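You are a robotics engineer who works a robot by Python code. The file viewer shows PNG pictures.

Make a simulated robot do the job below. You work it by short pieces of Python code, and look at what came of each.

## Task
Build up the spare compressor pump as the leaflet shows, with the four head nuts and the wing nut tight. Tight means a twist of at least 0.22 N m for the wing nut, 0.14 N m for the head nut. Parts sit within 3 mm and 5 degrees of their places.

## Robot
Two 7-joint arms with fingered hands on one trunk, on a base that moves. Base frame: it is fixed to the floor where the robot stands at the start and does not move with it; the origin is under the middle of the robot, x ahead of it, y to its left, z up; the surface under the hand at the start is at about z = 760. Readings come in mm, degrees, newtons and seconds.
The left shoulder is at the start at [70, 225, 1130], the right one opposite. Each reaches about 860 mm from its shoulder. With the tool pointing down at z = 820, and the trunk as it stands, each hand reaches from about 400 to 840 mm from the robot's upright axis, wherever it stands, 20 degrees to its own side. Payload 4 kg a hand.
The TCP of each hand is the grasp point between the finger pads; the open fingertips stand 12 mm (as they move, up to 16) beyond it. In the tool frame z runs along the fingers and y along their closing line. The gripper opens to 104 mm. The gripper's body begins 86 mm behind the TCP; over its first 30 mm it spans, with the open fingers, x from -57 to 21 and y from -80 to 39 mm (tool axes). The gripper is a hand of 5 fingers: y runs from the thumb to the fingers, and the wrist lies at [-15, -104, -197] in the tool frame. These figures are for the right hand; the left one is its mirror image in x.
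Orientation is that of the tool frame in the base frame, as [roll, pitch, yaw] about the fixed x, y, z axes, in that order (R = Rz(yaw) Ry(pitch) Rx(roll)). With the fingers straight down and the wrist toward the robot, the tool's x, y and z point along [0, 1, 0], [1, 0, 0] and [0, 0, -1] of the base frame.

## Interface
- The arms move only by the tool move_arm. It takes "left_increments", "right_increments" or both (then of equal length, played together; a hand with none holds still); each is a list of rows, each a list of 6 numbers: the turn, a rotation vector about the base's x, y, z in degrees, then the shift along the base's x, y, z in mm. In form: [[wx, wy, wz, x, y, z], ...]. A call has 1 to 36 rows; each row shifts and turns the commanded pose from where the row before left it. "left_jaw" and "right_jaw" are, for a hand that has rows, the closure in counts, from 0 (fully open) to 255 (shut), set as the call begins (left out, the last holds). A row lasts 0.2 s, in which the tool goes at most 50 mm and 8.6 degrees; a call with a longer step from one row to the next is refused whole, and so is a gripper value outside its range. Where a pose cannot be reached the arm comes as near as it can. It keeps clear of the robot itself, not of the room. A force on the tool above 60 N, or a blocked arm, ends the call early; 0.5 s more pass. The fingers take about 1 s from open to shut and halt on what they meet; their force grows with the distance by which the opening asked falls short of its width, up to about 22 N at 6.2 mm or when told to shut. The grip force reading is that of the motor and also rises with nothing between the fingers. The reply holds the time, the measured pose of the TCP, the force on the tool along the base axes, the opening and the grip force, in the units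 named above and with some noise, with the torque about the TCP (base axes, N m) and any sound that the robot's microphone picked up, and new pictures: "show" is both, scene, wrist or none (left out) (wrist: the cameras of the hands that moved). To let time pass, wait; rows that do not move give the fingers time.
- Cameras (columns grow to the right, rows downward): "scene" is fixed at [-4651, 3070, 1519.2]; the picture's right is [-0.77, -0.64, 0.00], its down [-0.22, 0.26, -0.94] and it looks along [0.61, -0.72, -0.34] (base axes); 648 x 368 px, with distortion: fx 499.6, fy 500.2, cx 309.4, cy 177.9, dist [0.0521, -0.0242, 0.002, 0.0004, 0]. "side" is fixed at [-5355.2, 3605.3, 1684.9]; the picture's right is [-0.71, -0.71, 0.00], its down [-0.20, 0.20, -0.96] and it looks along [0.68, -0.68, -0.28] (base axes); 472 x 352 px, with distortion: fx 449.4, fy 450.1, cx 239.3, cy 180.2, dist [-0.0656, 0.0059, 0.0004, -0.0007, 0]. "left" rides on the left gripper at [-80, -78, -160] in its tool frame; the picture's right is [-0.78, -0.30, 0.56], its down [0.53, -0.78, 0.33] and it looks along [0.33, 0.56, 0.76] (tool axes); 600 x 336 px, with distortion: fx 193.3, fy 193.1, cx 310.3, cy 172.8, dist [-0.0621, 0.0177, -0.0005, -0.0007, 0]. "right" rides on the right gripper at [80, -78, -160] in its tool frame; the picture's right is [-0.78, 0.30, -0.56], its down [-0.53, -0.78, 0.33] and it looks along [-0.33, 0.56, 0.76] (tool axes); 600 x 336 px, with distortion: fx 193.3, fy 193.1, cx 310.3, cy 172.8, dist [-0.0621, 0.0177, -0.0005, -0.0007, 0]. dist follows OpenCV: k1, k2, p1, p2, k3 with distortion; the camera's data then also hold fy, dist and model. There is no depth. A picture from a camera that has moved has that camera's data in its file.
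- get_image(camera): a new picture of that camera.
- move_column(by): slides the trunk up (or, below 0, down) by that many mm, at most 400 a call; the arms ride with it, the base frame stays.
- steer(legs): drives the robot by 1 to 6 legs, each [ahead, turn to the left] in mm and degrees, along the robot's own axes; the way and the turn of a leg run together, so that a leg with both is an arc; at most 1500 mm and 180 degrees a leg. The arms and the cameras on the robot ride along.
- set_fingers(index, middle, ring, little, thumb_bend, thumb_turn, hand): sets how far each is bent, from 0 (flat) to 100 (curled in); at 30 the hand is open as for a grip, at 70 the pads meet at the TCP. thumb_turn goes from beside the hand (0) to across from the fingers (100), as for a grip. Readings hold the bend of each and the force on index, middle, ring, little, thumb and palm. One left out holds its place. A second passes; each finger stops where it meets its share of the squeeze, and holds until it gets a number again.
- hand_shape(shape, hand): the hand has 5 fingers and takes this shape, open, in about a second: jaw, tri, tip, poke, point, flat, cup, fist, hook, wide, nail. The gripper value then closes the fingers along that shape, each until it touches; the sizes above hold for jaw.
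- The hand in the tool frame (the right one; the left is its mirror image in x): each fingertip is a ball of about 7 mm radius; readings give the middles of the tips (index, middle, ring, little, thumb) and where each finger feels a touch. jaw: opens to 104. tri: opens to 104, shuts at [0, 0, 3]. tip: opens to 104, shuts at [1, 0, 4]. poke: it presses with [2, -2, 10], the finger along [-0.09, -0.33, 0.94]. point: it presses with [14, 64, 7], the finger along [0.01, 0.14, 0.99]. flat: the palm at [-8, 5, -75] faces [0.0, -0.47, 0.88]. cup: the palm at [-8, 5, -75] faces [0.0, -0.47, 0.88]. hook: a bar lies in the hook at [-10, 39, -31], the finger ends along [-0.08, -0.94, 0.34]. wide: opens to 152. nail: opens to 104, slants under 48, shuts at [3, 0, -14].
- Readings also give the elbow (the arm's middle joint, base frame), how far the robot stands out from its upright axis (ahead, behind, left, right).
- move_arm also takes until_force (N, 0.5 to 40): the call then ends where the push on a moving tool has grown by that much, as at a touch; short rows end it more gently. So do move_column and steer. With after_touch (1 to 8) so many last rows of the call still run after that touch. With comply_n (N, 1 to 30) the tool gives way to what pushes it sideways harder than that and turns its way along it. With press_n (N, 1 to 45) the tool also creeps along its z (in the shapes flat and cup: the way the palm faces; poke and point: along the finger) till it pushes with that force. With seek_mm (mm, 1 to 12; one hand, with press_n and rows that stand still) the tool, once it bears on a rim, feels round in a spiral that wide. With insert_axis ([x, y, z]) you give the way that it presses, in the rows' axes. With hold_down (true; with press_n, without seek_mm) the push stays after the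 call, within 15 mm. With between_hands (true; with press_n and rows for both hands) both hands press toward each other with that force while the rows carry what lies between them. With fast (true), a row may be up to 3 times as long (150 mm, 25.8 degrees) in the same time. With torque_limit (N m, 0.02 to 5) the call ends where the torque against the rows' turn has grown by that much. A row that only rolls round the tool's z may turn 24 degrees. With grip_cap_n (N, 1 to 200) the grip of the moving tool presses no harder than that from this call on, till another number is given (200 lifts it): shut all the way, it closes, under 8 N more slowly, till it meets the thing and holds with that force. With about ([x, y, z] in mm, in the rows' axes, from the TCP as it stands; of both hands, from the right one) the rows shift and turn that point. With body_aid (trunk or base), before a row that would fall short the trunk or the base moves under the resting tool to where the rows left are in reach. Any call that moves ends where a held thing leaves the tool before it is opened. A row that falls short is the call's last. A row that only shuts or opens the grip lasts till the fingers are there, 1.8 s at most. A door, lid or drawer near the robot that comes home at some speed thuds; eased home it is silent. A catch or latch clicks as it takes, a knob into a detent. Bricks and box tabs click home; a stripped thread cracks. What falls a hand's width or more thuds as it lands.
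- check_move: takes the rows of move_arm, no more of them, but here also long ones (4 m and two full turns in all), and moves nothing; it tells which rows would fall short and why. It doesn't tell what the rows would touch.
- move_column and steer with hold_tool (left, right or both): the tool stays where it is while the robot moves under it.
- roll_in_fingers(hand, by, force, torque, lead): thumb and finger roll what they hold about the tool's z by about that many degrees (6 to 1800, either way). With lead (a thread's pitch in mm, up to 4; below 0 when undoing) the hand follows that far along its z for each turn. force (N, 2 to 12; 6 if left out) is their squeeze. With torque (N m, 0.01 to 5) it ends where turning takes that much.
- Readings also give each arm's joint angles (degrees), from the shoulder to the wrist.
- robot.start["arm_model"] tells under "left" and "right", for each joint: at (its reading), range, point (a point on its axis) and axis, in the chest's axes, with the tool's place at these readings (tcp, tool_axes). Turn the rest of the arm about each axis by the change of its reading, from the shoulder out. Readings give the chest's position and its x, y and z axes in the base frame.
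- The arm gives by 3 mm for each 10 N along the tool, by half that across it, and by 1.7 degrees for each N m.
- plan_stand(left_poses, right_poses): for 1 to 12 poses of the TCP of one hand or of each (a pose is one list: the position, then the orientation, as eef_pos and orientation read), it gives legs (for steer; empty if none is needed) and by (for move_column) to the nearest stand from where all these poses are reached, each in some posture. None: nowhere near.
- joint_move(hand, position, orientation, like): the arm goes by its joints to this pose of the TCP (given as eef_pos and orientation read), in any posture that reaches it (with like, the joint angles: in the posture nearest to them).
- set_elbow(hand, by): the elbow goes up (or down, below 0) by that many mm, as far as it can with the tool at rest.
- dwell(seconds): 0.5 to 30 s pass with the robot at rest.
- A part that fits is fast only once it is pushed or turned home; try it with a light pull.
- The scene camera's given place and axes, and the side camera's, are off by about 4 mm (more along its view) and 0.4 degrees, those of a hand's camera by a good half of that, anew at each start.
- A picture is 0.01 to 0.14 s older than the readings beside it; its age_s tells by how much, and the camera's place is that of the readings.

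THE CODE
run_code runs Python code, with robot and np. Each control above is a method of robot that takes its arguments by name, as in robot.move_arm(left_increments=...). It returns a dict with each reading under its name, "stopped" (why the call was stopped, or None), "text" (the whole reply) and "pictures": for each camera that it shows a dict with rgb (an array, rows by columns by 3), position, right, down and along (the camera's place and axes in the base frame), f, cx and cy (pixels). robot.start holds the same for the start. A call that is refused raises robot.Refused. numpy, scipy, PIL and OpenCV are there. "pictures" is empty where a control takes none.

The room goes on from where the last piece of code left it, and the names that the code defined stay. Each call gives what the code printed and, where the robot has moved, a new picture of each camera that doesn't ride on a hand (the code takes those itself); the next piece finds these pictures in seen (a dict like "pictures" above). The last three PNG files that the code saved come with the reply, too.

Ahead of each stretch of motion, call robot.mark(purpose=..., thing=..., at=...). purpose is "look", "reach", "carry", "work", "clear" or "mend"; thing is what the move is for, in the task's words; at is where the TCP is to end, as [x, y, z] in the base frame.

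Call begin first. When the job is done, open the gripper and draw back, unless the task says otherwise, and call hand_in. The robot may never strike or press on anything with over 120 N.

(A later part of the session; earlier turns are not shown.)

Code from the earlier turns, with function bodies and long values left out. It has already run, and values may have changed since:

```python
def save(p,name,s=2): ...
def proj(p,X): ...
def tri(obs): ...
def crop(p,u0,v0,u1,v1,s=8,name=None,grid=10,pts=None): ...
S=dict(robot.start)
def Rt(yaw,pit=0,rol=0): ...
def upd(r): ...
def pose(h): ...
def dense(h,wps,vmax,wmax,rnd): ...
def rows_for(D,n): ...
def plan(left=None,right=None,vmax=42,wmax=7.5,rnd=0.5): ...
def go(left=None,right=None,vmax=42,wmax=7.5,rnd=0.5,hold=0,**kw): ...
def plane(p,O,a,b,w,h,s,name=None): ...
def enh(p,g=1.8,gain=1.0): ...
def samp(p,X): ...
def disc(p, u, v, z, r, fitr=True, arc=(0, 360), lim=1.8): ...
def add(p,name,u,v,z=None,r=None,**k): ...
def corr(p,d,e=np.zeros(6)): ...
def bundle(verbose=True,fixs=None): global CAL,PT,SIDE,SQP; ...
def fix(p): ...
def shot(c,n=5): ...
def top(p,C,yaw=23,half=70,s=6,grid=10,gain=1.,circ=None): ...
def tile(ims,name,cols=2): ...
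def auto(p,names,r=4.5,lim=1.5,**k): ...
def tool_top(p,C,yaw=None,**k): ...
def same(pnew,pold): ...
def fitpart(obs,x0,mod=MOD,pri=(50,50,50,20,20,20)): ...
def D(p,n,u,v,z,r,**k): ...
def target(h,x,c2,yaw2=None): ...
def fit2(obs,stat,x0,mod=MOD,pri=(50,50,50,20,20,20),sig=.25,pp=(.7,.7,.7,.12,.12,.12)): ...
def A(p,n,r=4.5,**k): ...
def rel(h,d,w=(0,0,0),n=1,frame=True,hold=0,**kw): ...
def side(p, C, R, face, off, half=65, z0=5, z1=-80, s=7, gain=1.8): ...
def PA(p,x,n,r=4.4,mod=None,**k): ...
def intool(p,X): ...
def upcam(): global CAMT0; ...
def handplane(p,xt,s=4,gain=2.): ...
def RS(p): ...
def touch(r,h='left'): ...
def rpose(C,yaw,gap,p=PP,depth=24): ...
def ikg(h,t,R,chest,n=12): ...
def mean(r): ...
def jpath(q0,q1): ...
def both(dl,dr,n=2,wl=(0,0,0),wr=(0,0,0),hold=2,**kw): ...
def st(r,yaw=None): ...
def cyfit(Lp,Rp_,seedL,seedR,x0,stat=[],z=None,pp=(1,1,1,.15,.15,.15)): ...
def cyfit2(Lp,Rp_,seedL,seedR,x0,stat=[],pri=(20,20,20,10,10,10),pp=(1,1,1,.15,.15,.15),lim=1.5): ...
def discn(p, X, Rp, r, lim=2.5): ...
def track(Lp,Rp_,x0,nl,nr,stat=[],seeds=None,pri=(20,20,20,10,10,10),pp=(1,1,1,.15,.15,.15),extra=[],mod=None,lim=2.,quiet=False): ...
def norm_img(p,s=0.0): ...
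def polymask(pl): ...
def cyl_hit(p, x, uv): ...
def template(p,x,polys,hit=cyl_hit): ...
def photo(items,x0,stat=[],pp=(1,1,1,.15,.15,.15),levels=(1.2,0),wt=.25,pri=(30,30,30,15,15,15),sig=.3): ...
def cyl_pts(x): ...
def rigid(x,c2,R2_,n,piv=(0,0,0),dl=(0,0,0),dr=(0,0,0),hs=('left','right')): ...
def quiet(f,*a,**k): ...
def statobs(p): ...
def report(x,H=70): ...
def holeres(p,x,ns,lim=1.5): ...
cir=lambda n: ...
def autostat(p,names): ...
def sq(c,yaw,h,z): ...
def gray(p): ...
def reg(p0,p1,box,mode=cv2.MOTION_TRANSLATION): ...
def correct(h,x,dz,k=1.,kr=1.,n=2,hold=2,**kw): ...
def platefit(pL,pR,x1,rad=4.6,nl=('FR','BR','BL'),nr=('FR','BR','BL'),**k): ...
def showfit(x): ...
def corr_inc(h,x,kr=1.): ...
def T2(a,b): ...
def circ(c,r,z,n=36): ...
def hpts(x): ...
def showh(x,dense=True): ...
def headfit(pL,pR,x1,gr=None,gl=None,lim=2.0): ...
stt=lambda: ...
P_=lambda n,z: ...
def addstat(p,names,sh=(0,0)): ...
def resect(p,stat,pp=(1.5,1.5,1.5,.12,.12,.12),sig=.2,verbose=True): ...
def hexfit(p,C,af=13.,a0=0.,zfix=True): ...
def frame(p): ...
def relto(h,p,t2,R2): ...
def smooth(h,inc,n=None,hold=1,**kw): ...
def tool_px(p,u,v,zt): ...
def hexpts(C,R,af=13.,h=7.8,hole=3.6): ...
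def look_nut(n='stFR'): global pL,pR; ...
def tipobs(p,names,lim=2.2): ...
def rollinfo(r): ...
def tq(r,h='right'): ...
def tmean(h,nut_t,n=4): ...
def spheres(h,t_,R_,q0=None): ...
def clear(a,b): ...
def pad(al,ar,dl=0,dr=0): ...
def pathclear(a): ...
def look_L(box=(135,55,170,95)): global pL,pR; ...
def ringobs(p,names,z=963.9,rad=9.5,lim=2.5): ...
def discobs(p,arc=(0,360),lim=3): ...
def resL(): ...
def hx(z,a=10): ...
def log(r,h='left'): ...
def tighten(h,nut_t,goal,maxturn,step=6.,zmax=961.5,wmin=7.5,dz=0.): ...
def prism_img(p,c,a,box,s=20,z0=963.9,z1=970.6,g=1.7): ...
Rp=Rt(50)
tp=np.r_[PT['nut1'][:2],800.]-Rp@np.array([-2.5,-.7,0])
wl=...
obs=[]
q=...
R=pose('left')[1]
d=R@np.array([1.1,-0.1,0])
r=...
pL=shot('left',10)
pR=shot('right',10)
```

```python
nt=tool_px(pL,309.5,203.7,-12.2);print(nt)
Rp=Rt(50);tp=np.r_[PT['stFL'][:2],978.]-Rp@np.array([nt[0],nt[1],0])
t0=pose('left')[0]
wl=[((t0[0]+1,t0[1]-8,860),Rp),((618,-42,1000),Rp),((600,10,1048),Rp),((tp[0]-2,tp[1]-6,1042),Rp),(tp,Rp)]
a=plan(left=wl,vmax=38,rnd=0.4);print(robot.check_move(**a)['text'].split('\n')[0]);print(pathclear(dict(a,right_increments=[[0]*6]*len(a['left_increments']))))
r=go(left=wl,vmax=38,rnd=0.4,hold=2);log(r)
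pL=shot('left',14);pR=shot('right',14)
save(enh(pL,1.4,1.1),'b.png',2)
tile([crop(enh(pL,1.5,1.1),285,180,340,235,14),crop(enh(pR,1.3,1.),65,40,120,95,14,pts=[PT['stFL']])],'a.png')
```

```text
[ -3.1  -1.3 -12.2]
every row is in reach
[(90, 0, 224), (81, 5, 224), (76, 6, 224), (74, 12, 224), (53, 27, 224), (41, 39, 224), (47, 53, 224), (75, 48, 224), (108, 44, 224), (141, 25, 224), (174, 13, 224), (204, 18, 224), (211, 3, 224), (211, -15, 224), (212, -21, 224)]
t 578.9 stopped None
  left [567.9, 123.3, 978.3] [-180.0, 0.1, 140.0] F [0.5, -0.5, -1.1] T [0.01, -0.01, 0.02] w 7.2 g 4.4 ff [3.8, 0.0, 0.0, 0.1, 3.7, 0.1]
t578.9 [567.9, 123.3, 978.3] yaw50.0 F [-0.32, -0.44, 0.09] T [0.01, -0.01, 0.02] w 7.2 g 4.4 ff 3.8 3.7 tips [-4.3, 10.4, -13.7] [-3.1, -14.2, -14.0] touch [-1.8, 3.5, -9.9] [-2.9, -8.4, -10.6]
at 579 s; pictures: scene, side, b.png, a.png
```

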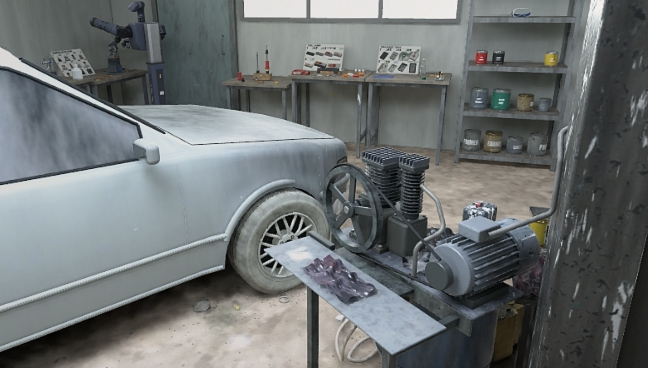

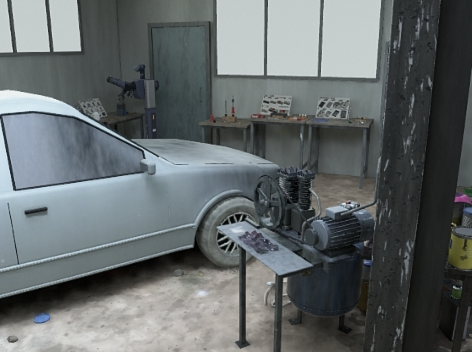

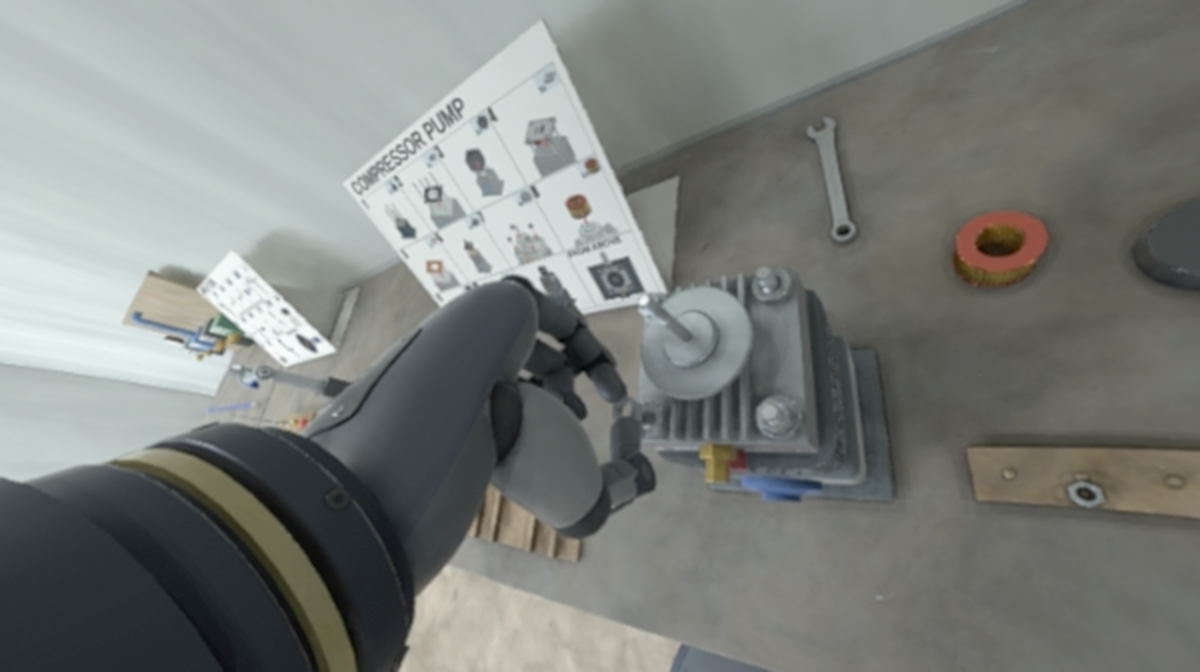

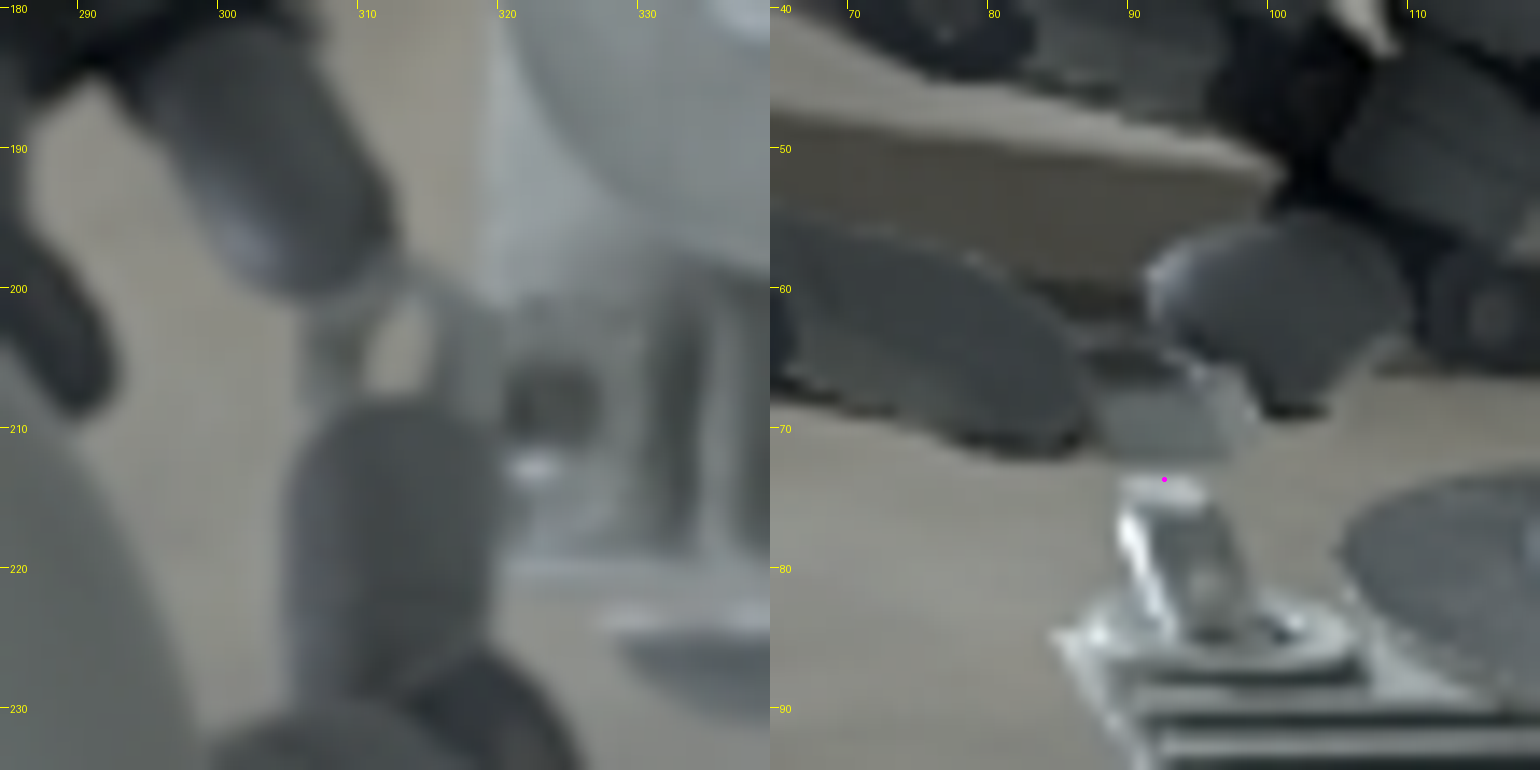

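```python
resect(pL,ringobs(pL,['stFR','stBR'])+discobs(pL)*2+tipobs(pL,['cst','stFL','stFR','stBR'],lim=2.5))
resect(pR,ringobs(pR,['stFL'])+discobs(pR)+tipobs(pR,['cst','stFL','stBR','stFR'],lim=2.5))
print(intool(pL,PT['stFL'])[:2])
tile([prism_img(pL,PT['stFL'],None,(300,192,332,220),24),prism_img(pR,PT['stFL'],None,(78,56,110,84),24)],'a.png')
print(proj(pL,PT['stFL']),proj(pR,PT['stFL']))
```

```text
resect [-0.51, 0.42, -0.46, -0.07, -0.1, -0.05] bstFR(-0.3,0.1) bstBR(-0.3,0.5) disc(0.4,-0.2) disc(0.4,-0.2) cst(-0.0,0.1) stFL(-1.2,0.9) stFR(0.5,-0.3) stBR(-0.1,-0.2)
resect [0.1, -0.04, -0.44, 0.0, -0.03, 0.06] bstFL(-0.2,-0.0) disc(-0.2,0.4) cst(0.4,-0.2) stFL(0.4,-0.2) stBR(-0.1,-0.4) stFR(-0.1,1.4)
(array([-2.5, -2.3,  0.9]), array([567.5, 123.8, 978.2]))
[316.6 207.5] [93.1 74.3]
at 579 s; pictures: a.png
```

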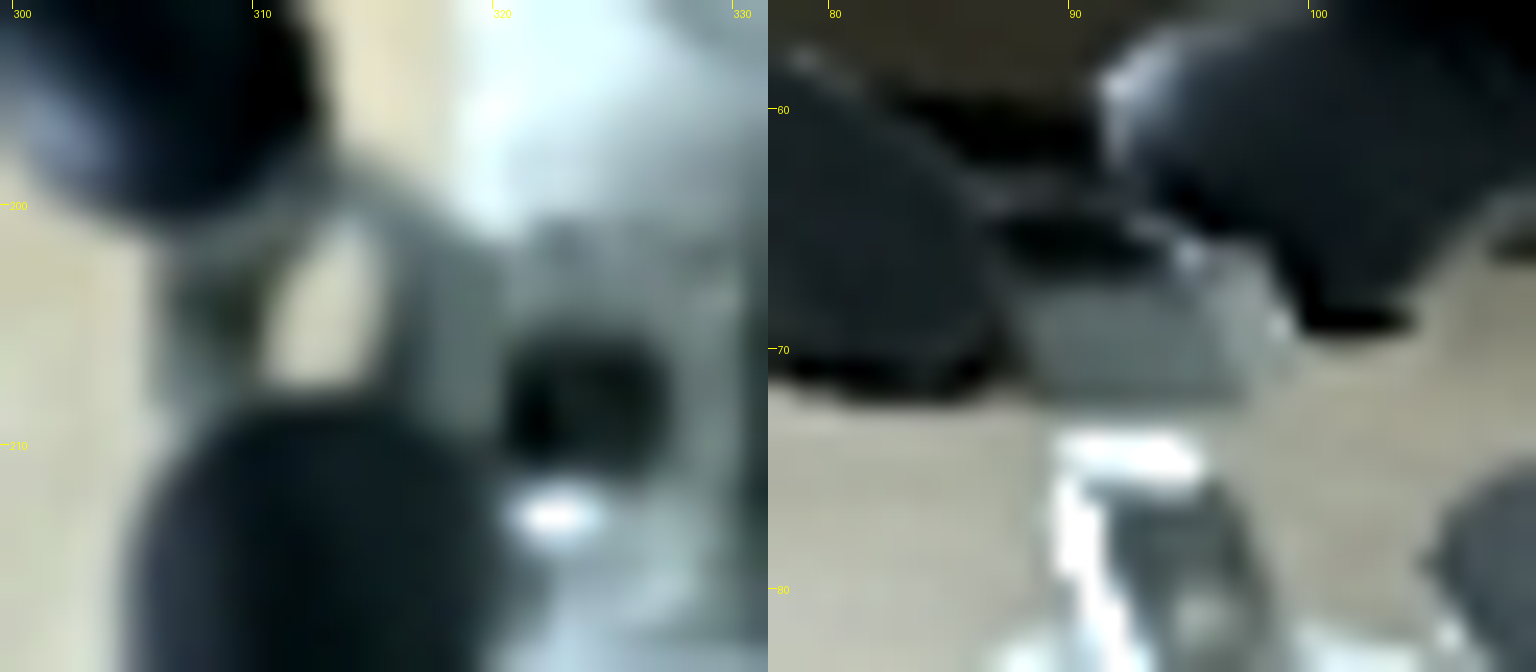

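```python
X,e=tri([(pL,313.0,205.0),(pR,91.2,67.9)]);print(X,e,X-PT['stFL'],intool(pL,X)[0])
X2,e=tri([(pL,311.0,204.3),(pR,90.3,65.4)]);print(X2,e,X2-PT['stFL'],intool(pL,X2)[0])
c=X
tile([prism_img(pL,c,52,(300,192,332,220),24,X[2]-3.3,X[2]+3.3),prism_img(pR,c,52,(78,56,110,84),24,X[2]-3.3,X[2]+3.3)],'a.png')
```

```text
[568.9 119.2 986.4] [[0.0, 0.3], [0.3, -0.0]] [ 1.  -1.3  9. ] [-4.1 -2.6 -8.2]
[568.9 119.5 989.4] [[0.0, 0.3], [0.3, -0.0]] [ 0.9 -1.  12. ] [ -3.8  -2.4 -11.2]
at 579 s; pictures: a.png
```

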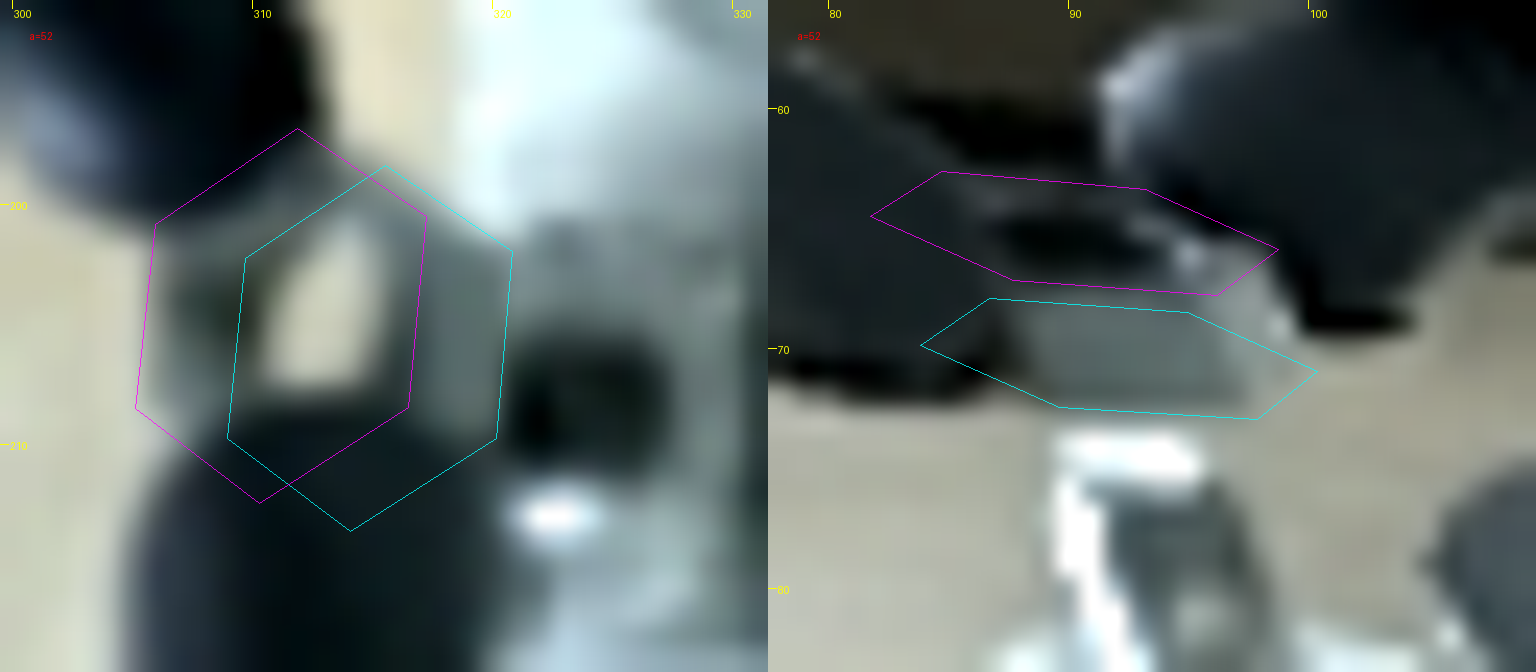

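```python
r=upd(robot.move_arm(left_increments=[[0,0,0,-.5,.6,-1.5],[0,0,0,-.5,.6,-1.5]]));log(r)
r=upd(robot.move_arm(left_increments=[[0]*6]*9,press_n=2.5));log(r)
pL=shot('left',10);pR=shot('right',10)
tile([prism_img(pL,c,None,(295,188,335,224),19),prism_img(pR,c,None,(74,56,114,92),19)],'a.png')
```

```text
t579.6 [566.3, 125.7, 974.3] yaw50.0 F [0.0, -0.5, -0.3] T [-0.01, -0.01, 0.0] w 7.5 g 4.8 ff 3.8 4.6 tips [-3.1, 9.1, -13.5] [-3.1, -14.2, -14.0] touch [-1.1, 4.6, -9.9] [-1.9, -9.5, -8.1] 
t581.9 [565.5, 124.7, 969.2] yaw50.0 F [-0.45, 0.27, 0.74] T [0.01, 0.01, -0.01] w 7.0 g 5.2 ff 5.2 5.2 tips [-3.1, 9.1, -13.5] [-3.1, -14.2, -14.0] touch [-1.9, 3.9, -7.7] [-1.1, -9.0, -6.7]
at 582 s; pictures: scene, side, a.png
```

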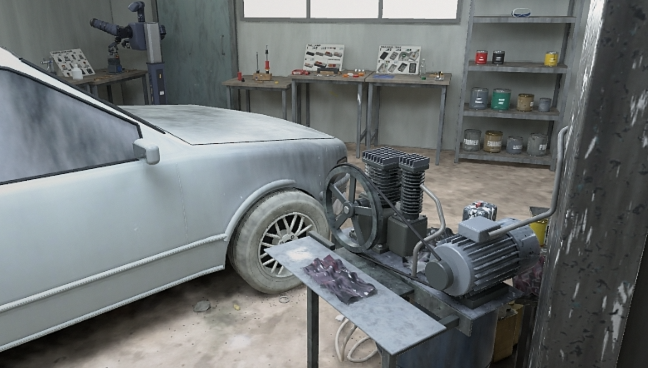

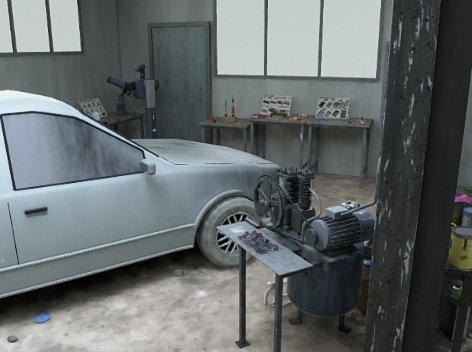

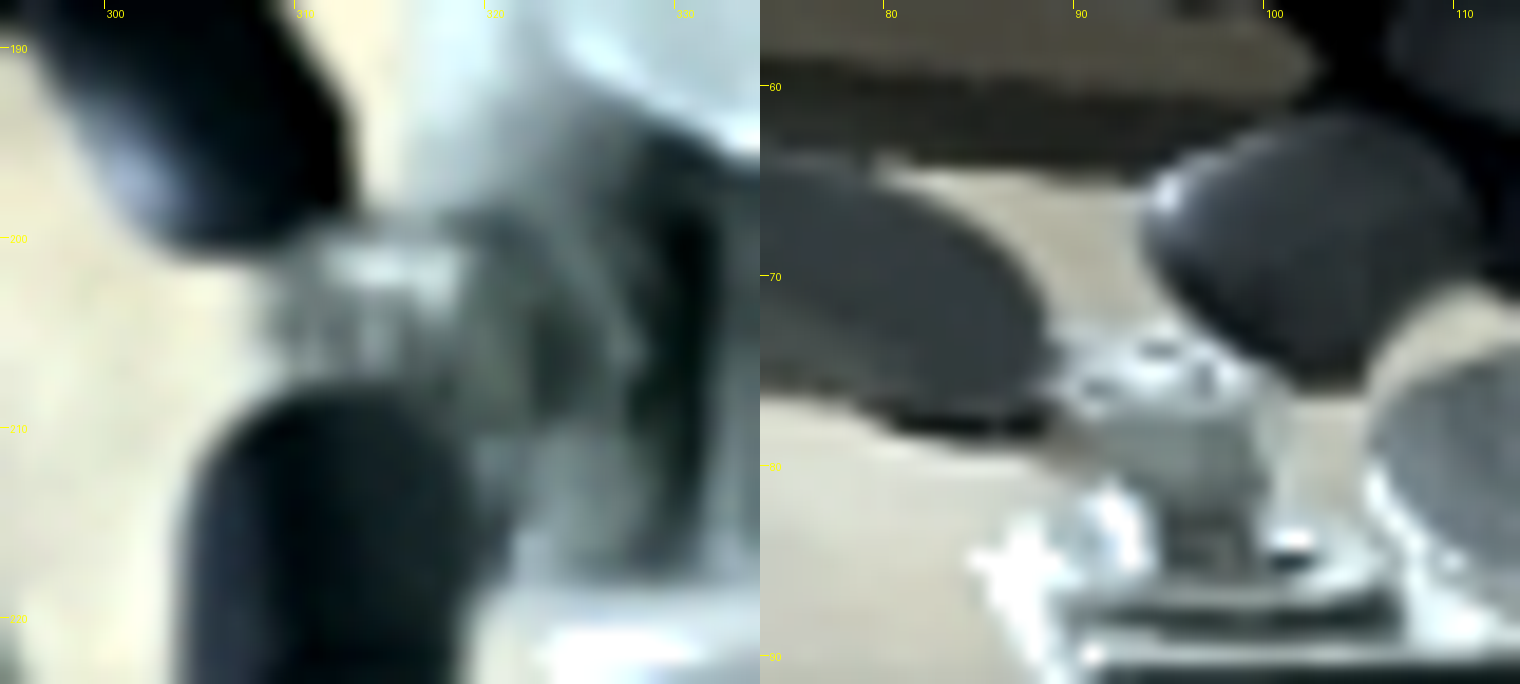

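```python
resect(pL,ringobs(pL,['stFR','stBR'])+discobs(pL)*2+tipobs(pL,['cst','stFR','stBR'],lim=2.5))
xt,t_,R_=intool(pL,PT['stFL']);print(xt,t_)
d=R_@np.array([xt[0]+2.9,xt[1]+0.7,0]);d[2]=964.6-t_[2];print(d)
robot.mark(purpose='work',thing='head nut',at=[567,123,958])
r=upd(robot.move_arm(left_increments=[[0]*6]+[np.r_[0,0,0,d/2].round(3).tolist()]*2+[[0]*6],left_jaw=214));log(r)
pL=shot('left',8);pR=shot('right',10)
resect(pL,ringobs(pL,['stFR','stBR'])+discobs(pL)*2+tipobs(pL,['cst','stFR','stBR'],lim=2.5));print(intool(pL,PT['stFL'])[:2])
tile([prism_img(pL,c,None,(295,188,335,224),19),prism_img(pR,c,None,(74,56,114,92),19)],'a.png')
```

```text
resect [-0.77, 1.31, 0.94, 0.0, -0.07, -0.01] bstFR(-0.4,0.2) bstBR(-0.3,0.5) disc(0.1,-0.2) disc(0.1,-0.2) cst(-0.0,0.2) stFR(0.6,0.0) stBR(0.0,-0.4)
[-4.4 -3.5 -9.4] [566.8 125.9 968. ]
[-0.6 -3.1 -3.4]
t583.5 [565.1, 120.0, 964.4] yaw50.1 F [-0.5, -0.4, 0.0] T [-0.01, -0.03, 0.01] w 16.8 g 0.0 ff 0.0 0.1 tips [-3.5, 17.0, -14.5] [-2.2, -16.5, -14.7] touch None None 
resect [0.79, 1.15, 0.39, -0.01, -0.01, -0.01] bstFR(-0.6,0.1) bstBR(-0.5,0.5) disc(0.2,-0.2) disc(0.2,-0.2) cst(-0.1,0.1) stFR(0.5,0.0) stBR(0.0,-0.3)
(array([ -2.7,   0. , -13.8]), array([565.9, 122.1, 963.5]))
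at 584 s; pictures: scene, side, a.png
```

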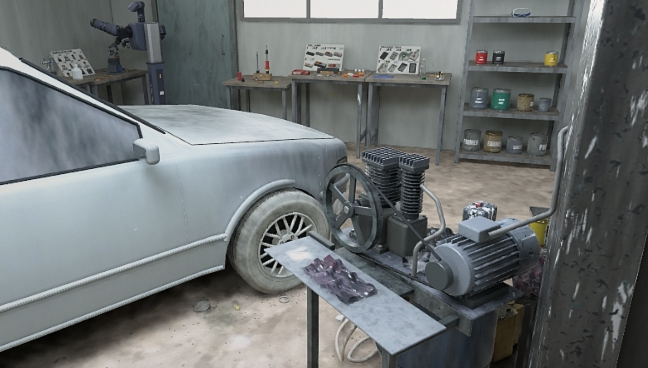

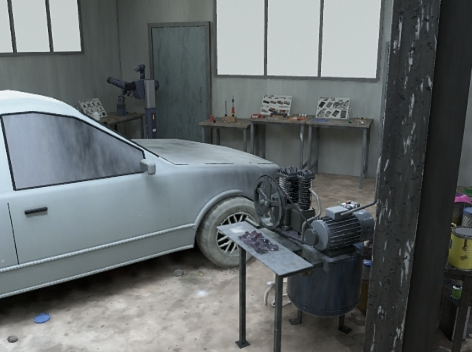

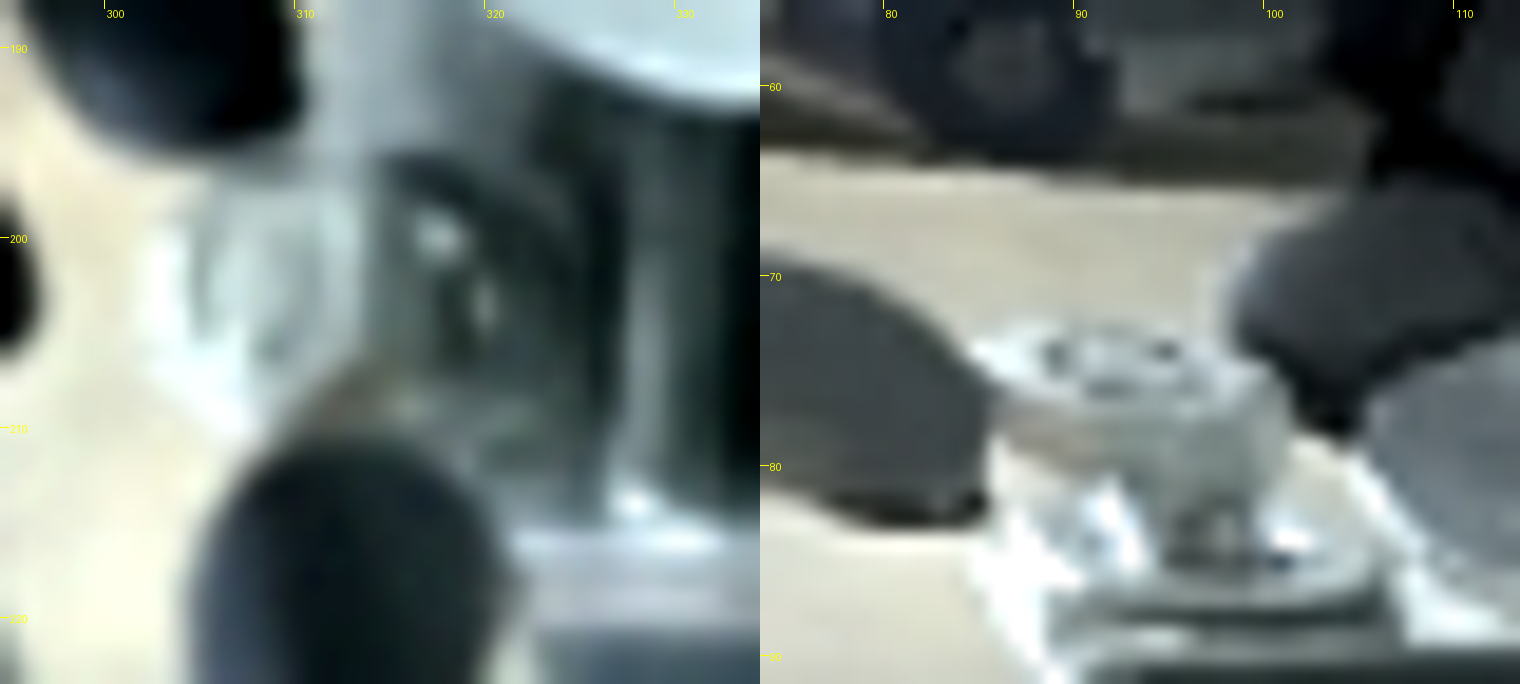

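```python
r=upd(robot.roll_in_fingers(hand='left',by=1150,force=6,lead=1.2));rollinfo(r);log(r)
pL=shot('left',8);pR=shot('right',10)
resect(pL,ringobs(pL,['stFR','stBR'])+discobs(pL)*2+tipobs(pL,['cst','stFR','stBR'],lim=2.5));print(intool(pL,PT['stFL'])[:2])
tile([prism_img(pL,c,None,(295,188,335,224),19),prism_img(pR,PT['stFL'],50,(74,56,114,92),19)],'a.png')
```

```text
time: 642.9
fingers rolled: 1148.0
strokes: 29
t642.9 [565.5, 121.3, 959.7] yaw50.0 F [1.06, 1.45, 0.14] T [0.0, 0.0, -0.02] w 16.9 g 0.0 ff 0.0 0.0 tips [-3.2, 15.9, -13.4] [-2.9, -15.1, -16.2] touch None None 
resect [0.45, 0.75, 0.11, -0.02, -0.02, -0.05] bstFR(-0.3,0.0) bstBR(-0.6,0.6) disc(0.3,-0.2) disc(0.3,-0.2) cst(-0.2,0.0) stFR(0.7,0.1) stBR(-0.1,-0.2)
(array([ -2.6,  -0.3, -18. ]), array([566.1, 122.4, 959.4]))
at 643 s; pictures: scene, side, a.png
```

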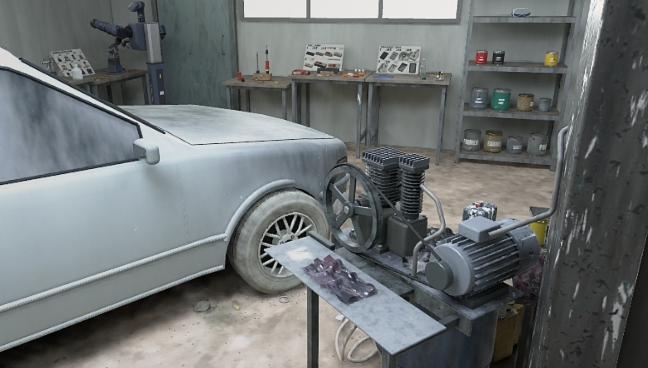

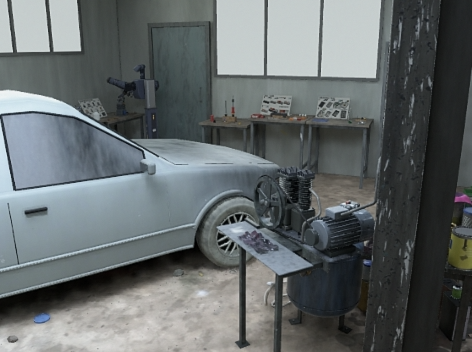

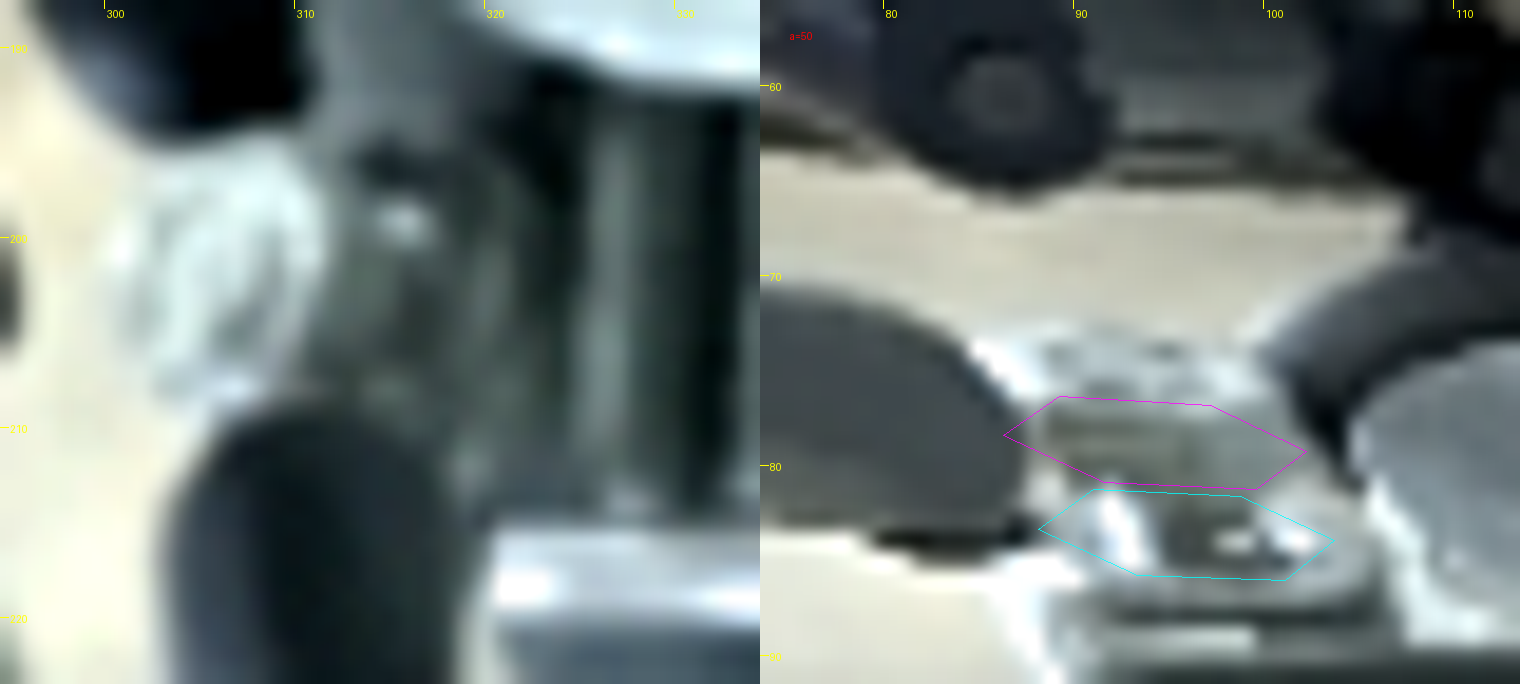

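```python
robot.mark(purpose='mend',thing='head nut',at=[566,122,965])
r=upd(robot.move_arm(left_increments=[[0,0,0,0,0,3.2]]*2+[[0]*6]));log(r)
r=upd(robot.move_arm(left_increments=[[0]*6]*3,left_jaw=255,grip_cap_n=6));log(r)
r=upd(robot.move_arm(left_increments=[[0]*6]*5,press_n=3));log(r)
pL=shot('left',8);pR=shot('right',10)
tile([prism_img(pL,c,None,(295,188,335,224),19),prism_img(pR,PT['stFL'],None,(74,56,114,92),19)],'a.png')
```

```text
t643.6 [565.8, 119.8, 966.6] yaw50.0 F [0.0, 0.8, -0.7] T [-0.02, 0.0, 0.02] w 18.1 g 0.1 ff 0.0 0.1 tips [-3.2, 15.9, -13.4] [-2.6, -16.9, -15.8] touch None None 
t645.5 [568.1, 122.8, 967.1] yaw50.1 F [1.06, 1.36, 0.75] T [0.0, -0.01, 0.01] w 8.8 g 5.4 ff 6.2 3.4 tips [-3.4, 12.0, -12.7] [-2.9, -12.9, -16.3] touch [-0.4, 7.1, -8.5] [-3.6, -8.4, -9.9] 
t646.8 [568.1, 122.8, 966.8] yaw50.1 F [1.22, 2.12, 2.19] T [-0.01, 0.01, -0.04] w 9.3 g 6.2 ff 7.1 5.2 tips [-3.4, 12.0, -12.7] [-2.9, -12.9, -16.3] touch [-1.1, 6.5, -7.6] [-3.2, -7.6, -10.4]
at 647 s; pictures: scene, side, a.png
```

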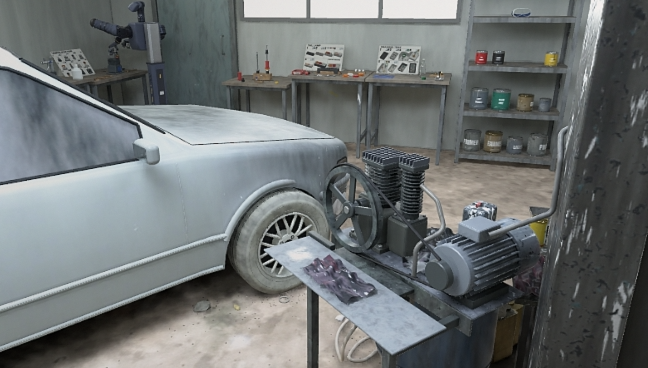

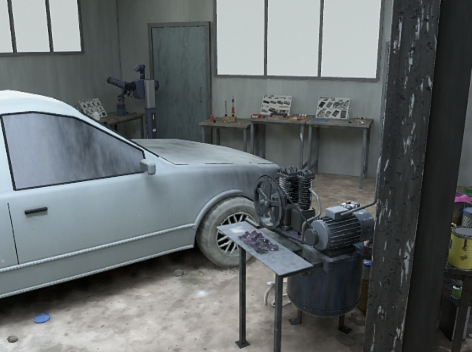

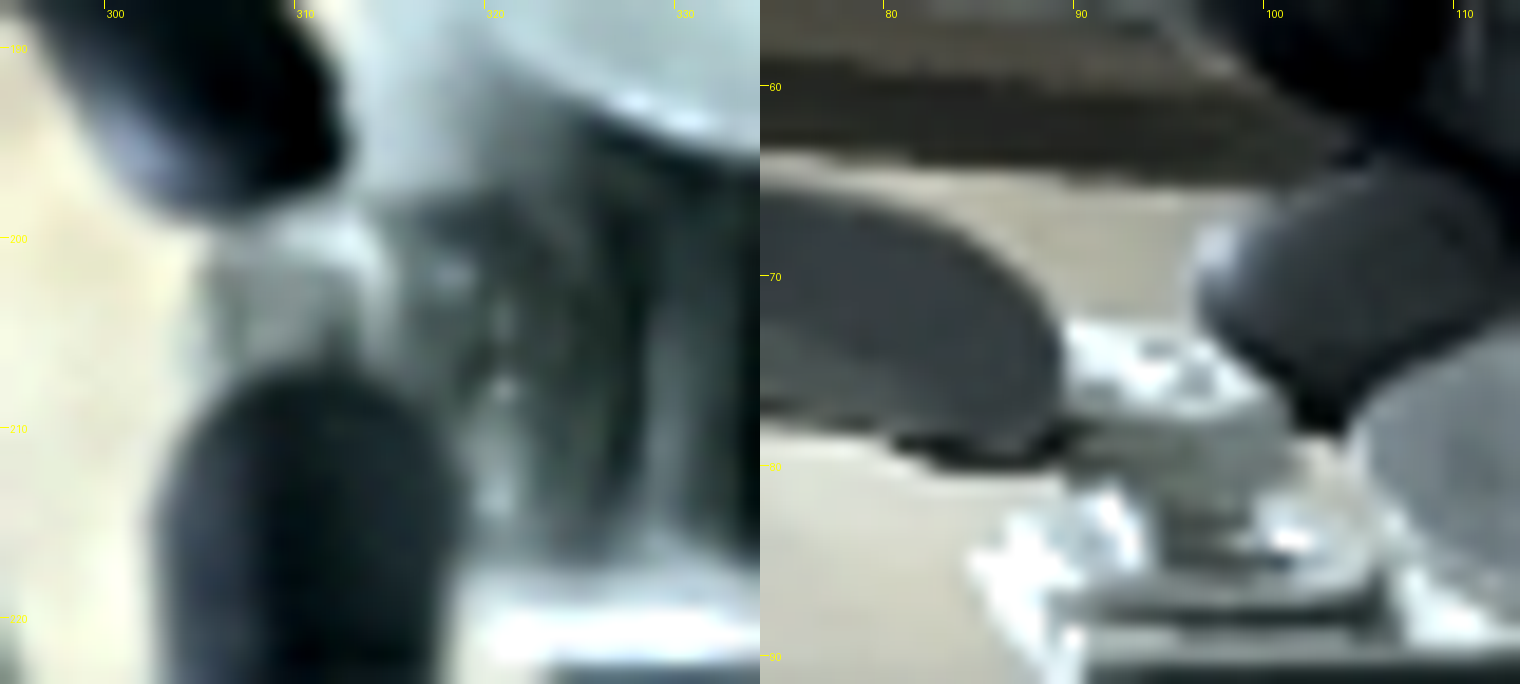

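```python
robot.mark(purpose='work',thing='head nut',at=[566,122,959])
pR0_=pR
r=upd(robot.roll_in_fingers(hand='left',by=400,force=6,lead=1.5));rollinfo(r);log(r)
pL=shot('left',8);pR=shot('right',14)
resect(pL,ringobs(pL,['stFR','stBR'])+discobs(pL)*2+tipobs(pL,['cst','stFR','stBR'],lim=2.5));print(intool(pL,PT['stFL'])[:2])
tile([prism_img(pR0_,c,None,(74,56,114,92),19),prism_img(pR,PT['stFL'],None,(74,56,114,92),19)],'a.png')
```

```text
time: 671.2
fingers rolled: 398.0
strokes: 12
t671.2 [565.3, 120.7, 964.0] yaw50.0 F [-0.1, 0.0, -0.5] T [-0.02, -0.03, 0.03] w 16.3 g 0.0 ff 0.0 0.0 tips [-4.1, 17.4, -13.4] [-3.1, -16.1, -16.0] touch None None 
resect [-1.36, 1.68, -0.95, 0.05, 0.03, -0.23] bstFR(1.8,-1.8) bstBR(2.7,-2.7) disc(-0.1,0.2) disc(-0.1,0.2) cst(0.1,0.3) stFR(-0.3,0.1) stBR(-0.7,-0.1)
(array([ -1.8,   0. , -14. ]), array([566.6, 121.5, 963.3]))
at 671 s; pictures: scene, side, a.png
```

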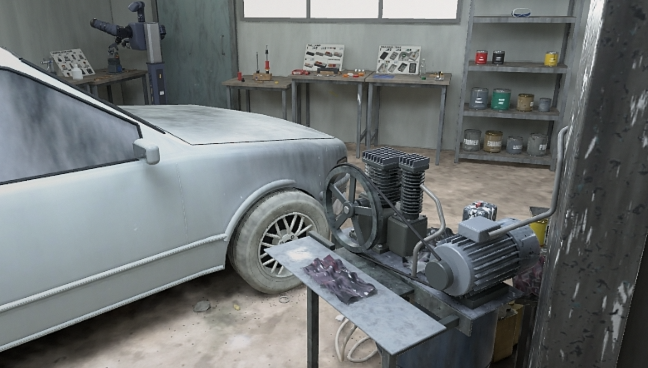

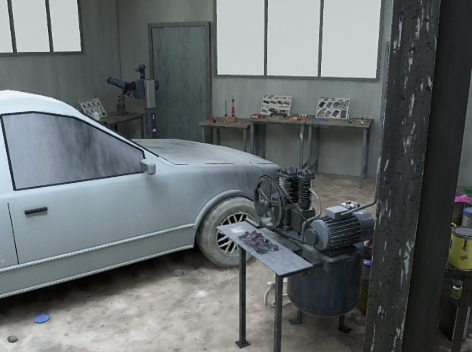

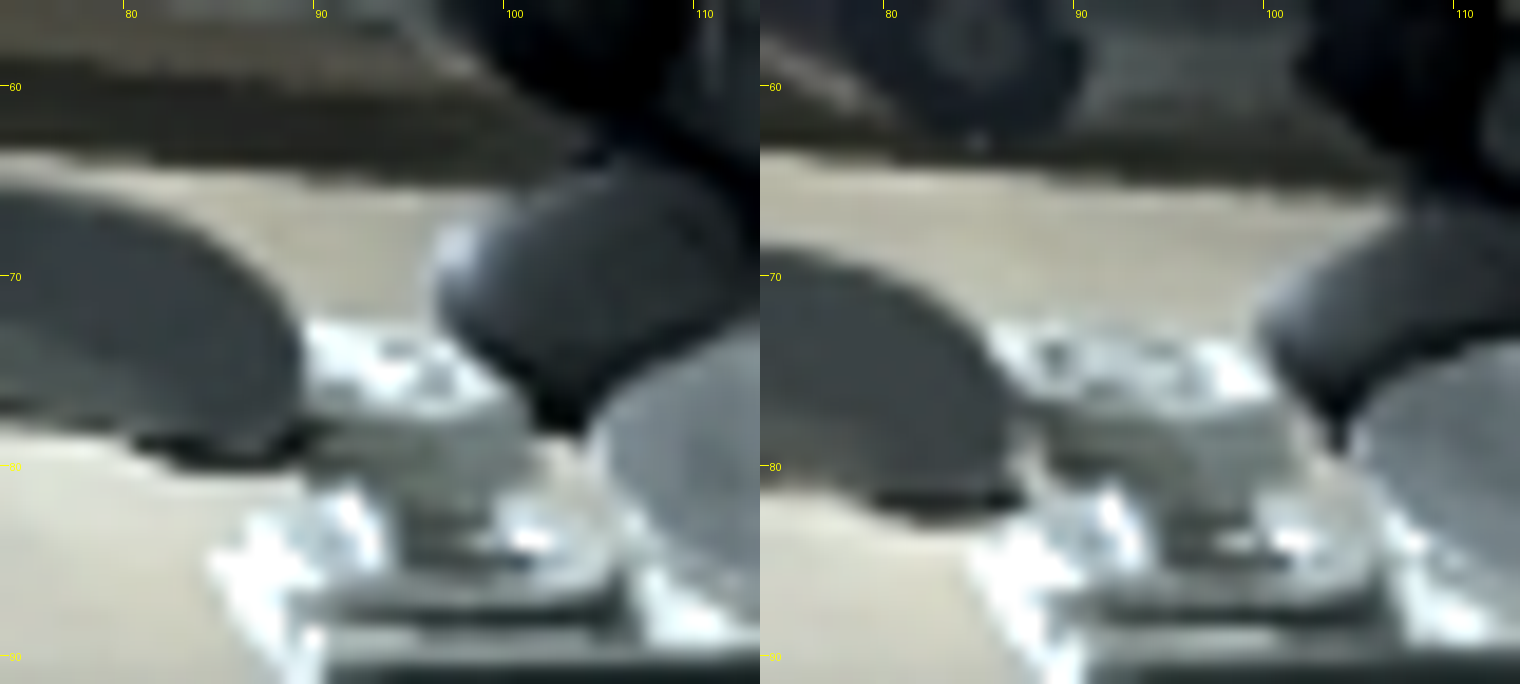

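```python
pL=shot('left',24);pR=shot('right',24)
resect(pL,discobs(pL)*2+tipobs(pL,['cst','stFR','stBR'],lim=2.5))
resect(pR,ringobs(pR,['stFL'])+discobs(pR)+tipobs(pR,['cst','stBR','stFR'],lim=2.5))
hf=hexfit(pL,np.r_[PT['stFL'][:2],977.],a0=40);print(hf)
ims=[crop(enh(pL,1.3,1.),295,190,325,216,24),prism_img(pL,PT['stFL'],hf[2],(295,190,325,216),24,970.6,977.3),crop(enh(pR,1.0,1.),80,66,110,92,24),prism_img(pR,PT['stFL'],hf[2],(80,66,110,92),24,970.6,977.3)]
tile(ims,'a.png',2)
crop(enh(pR,1.0,1.),80,60,185,120,14,'b.png')
```

```text
resect [-1.25, 1.58, -0.34, -0.02, 0.01, -0.12] disc(0.3,0.1) disc(0.3,0.1) cst(-0.1,0.0) stFR(-0.0,0.0) stBR(-0.6,-0.5)
resect [0.68, -0.62, -0.31, -0.04, -0.09, -0.01] bstFL(-1.3,0.2) disc(-0.1,0.5) cst(0.3,0.0) stBR(0.1,-0.3) stFR(0.0,-0.4)
[ 0.2  0.2 31.9 14.4]
at 671 s; pictures: a.png, b.png
```

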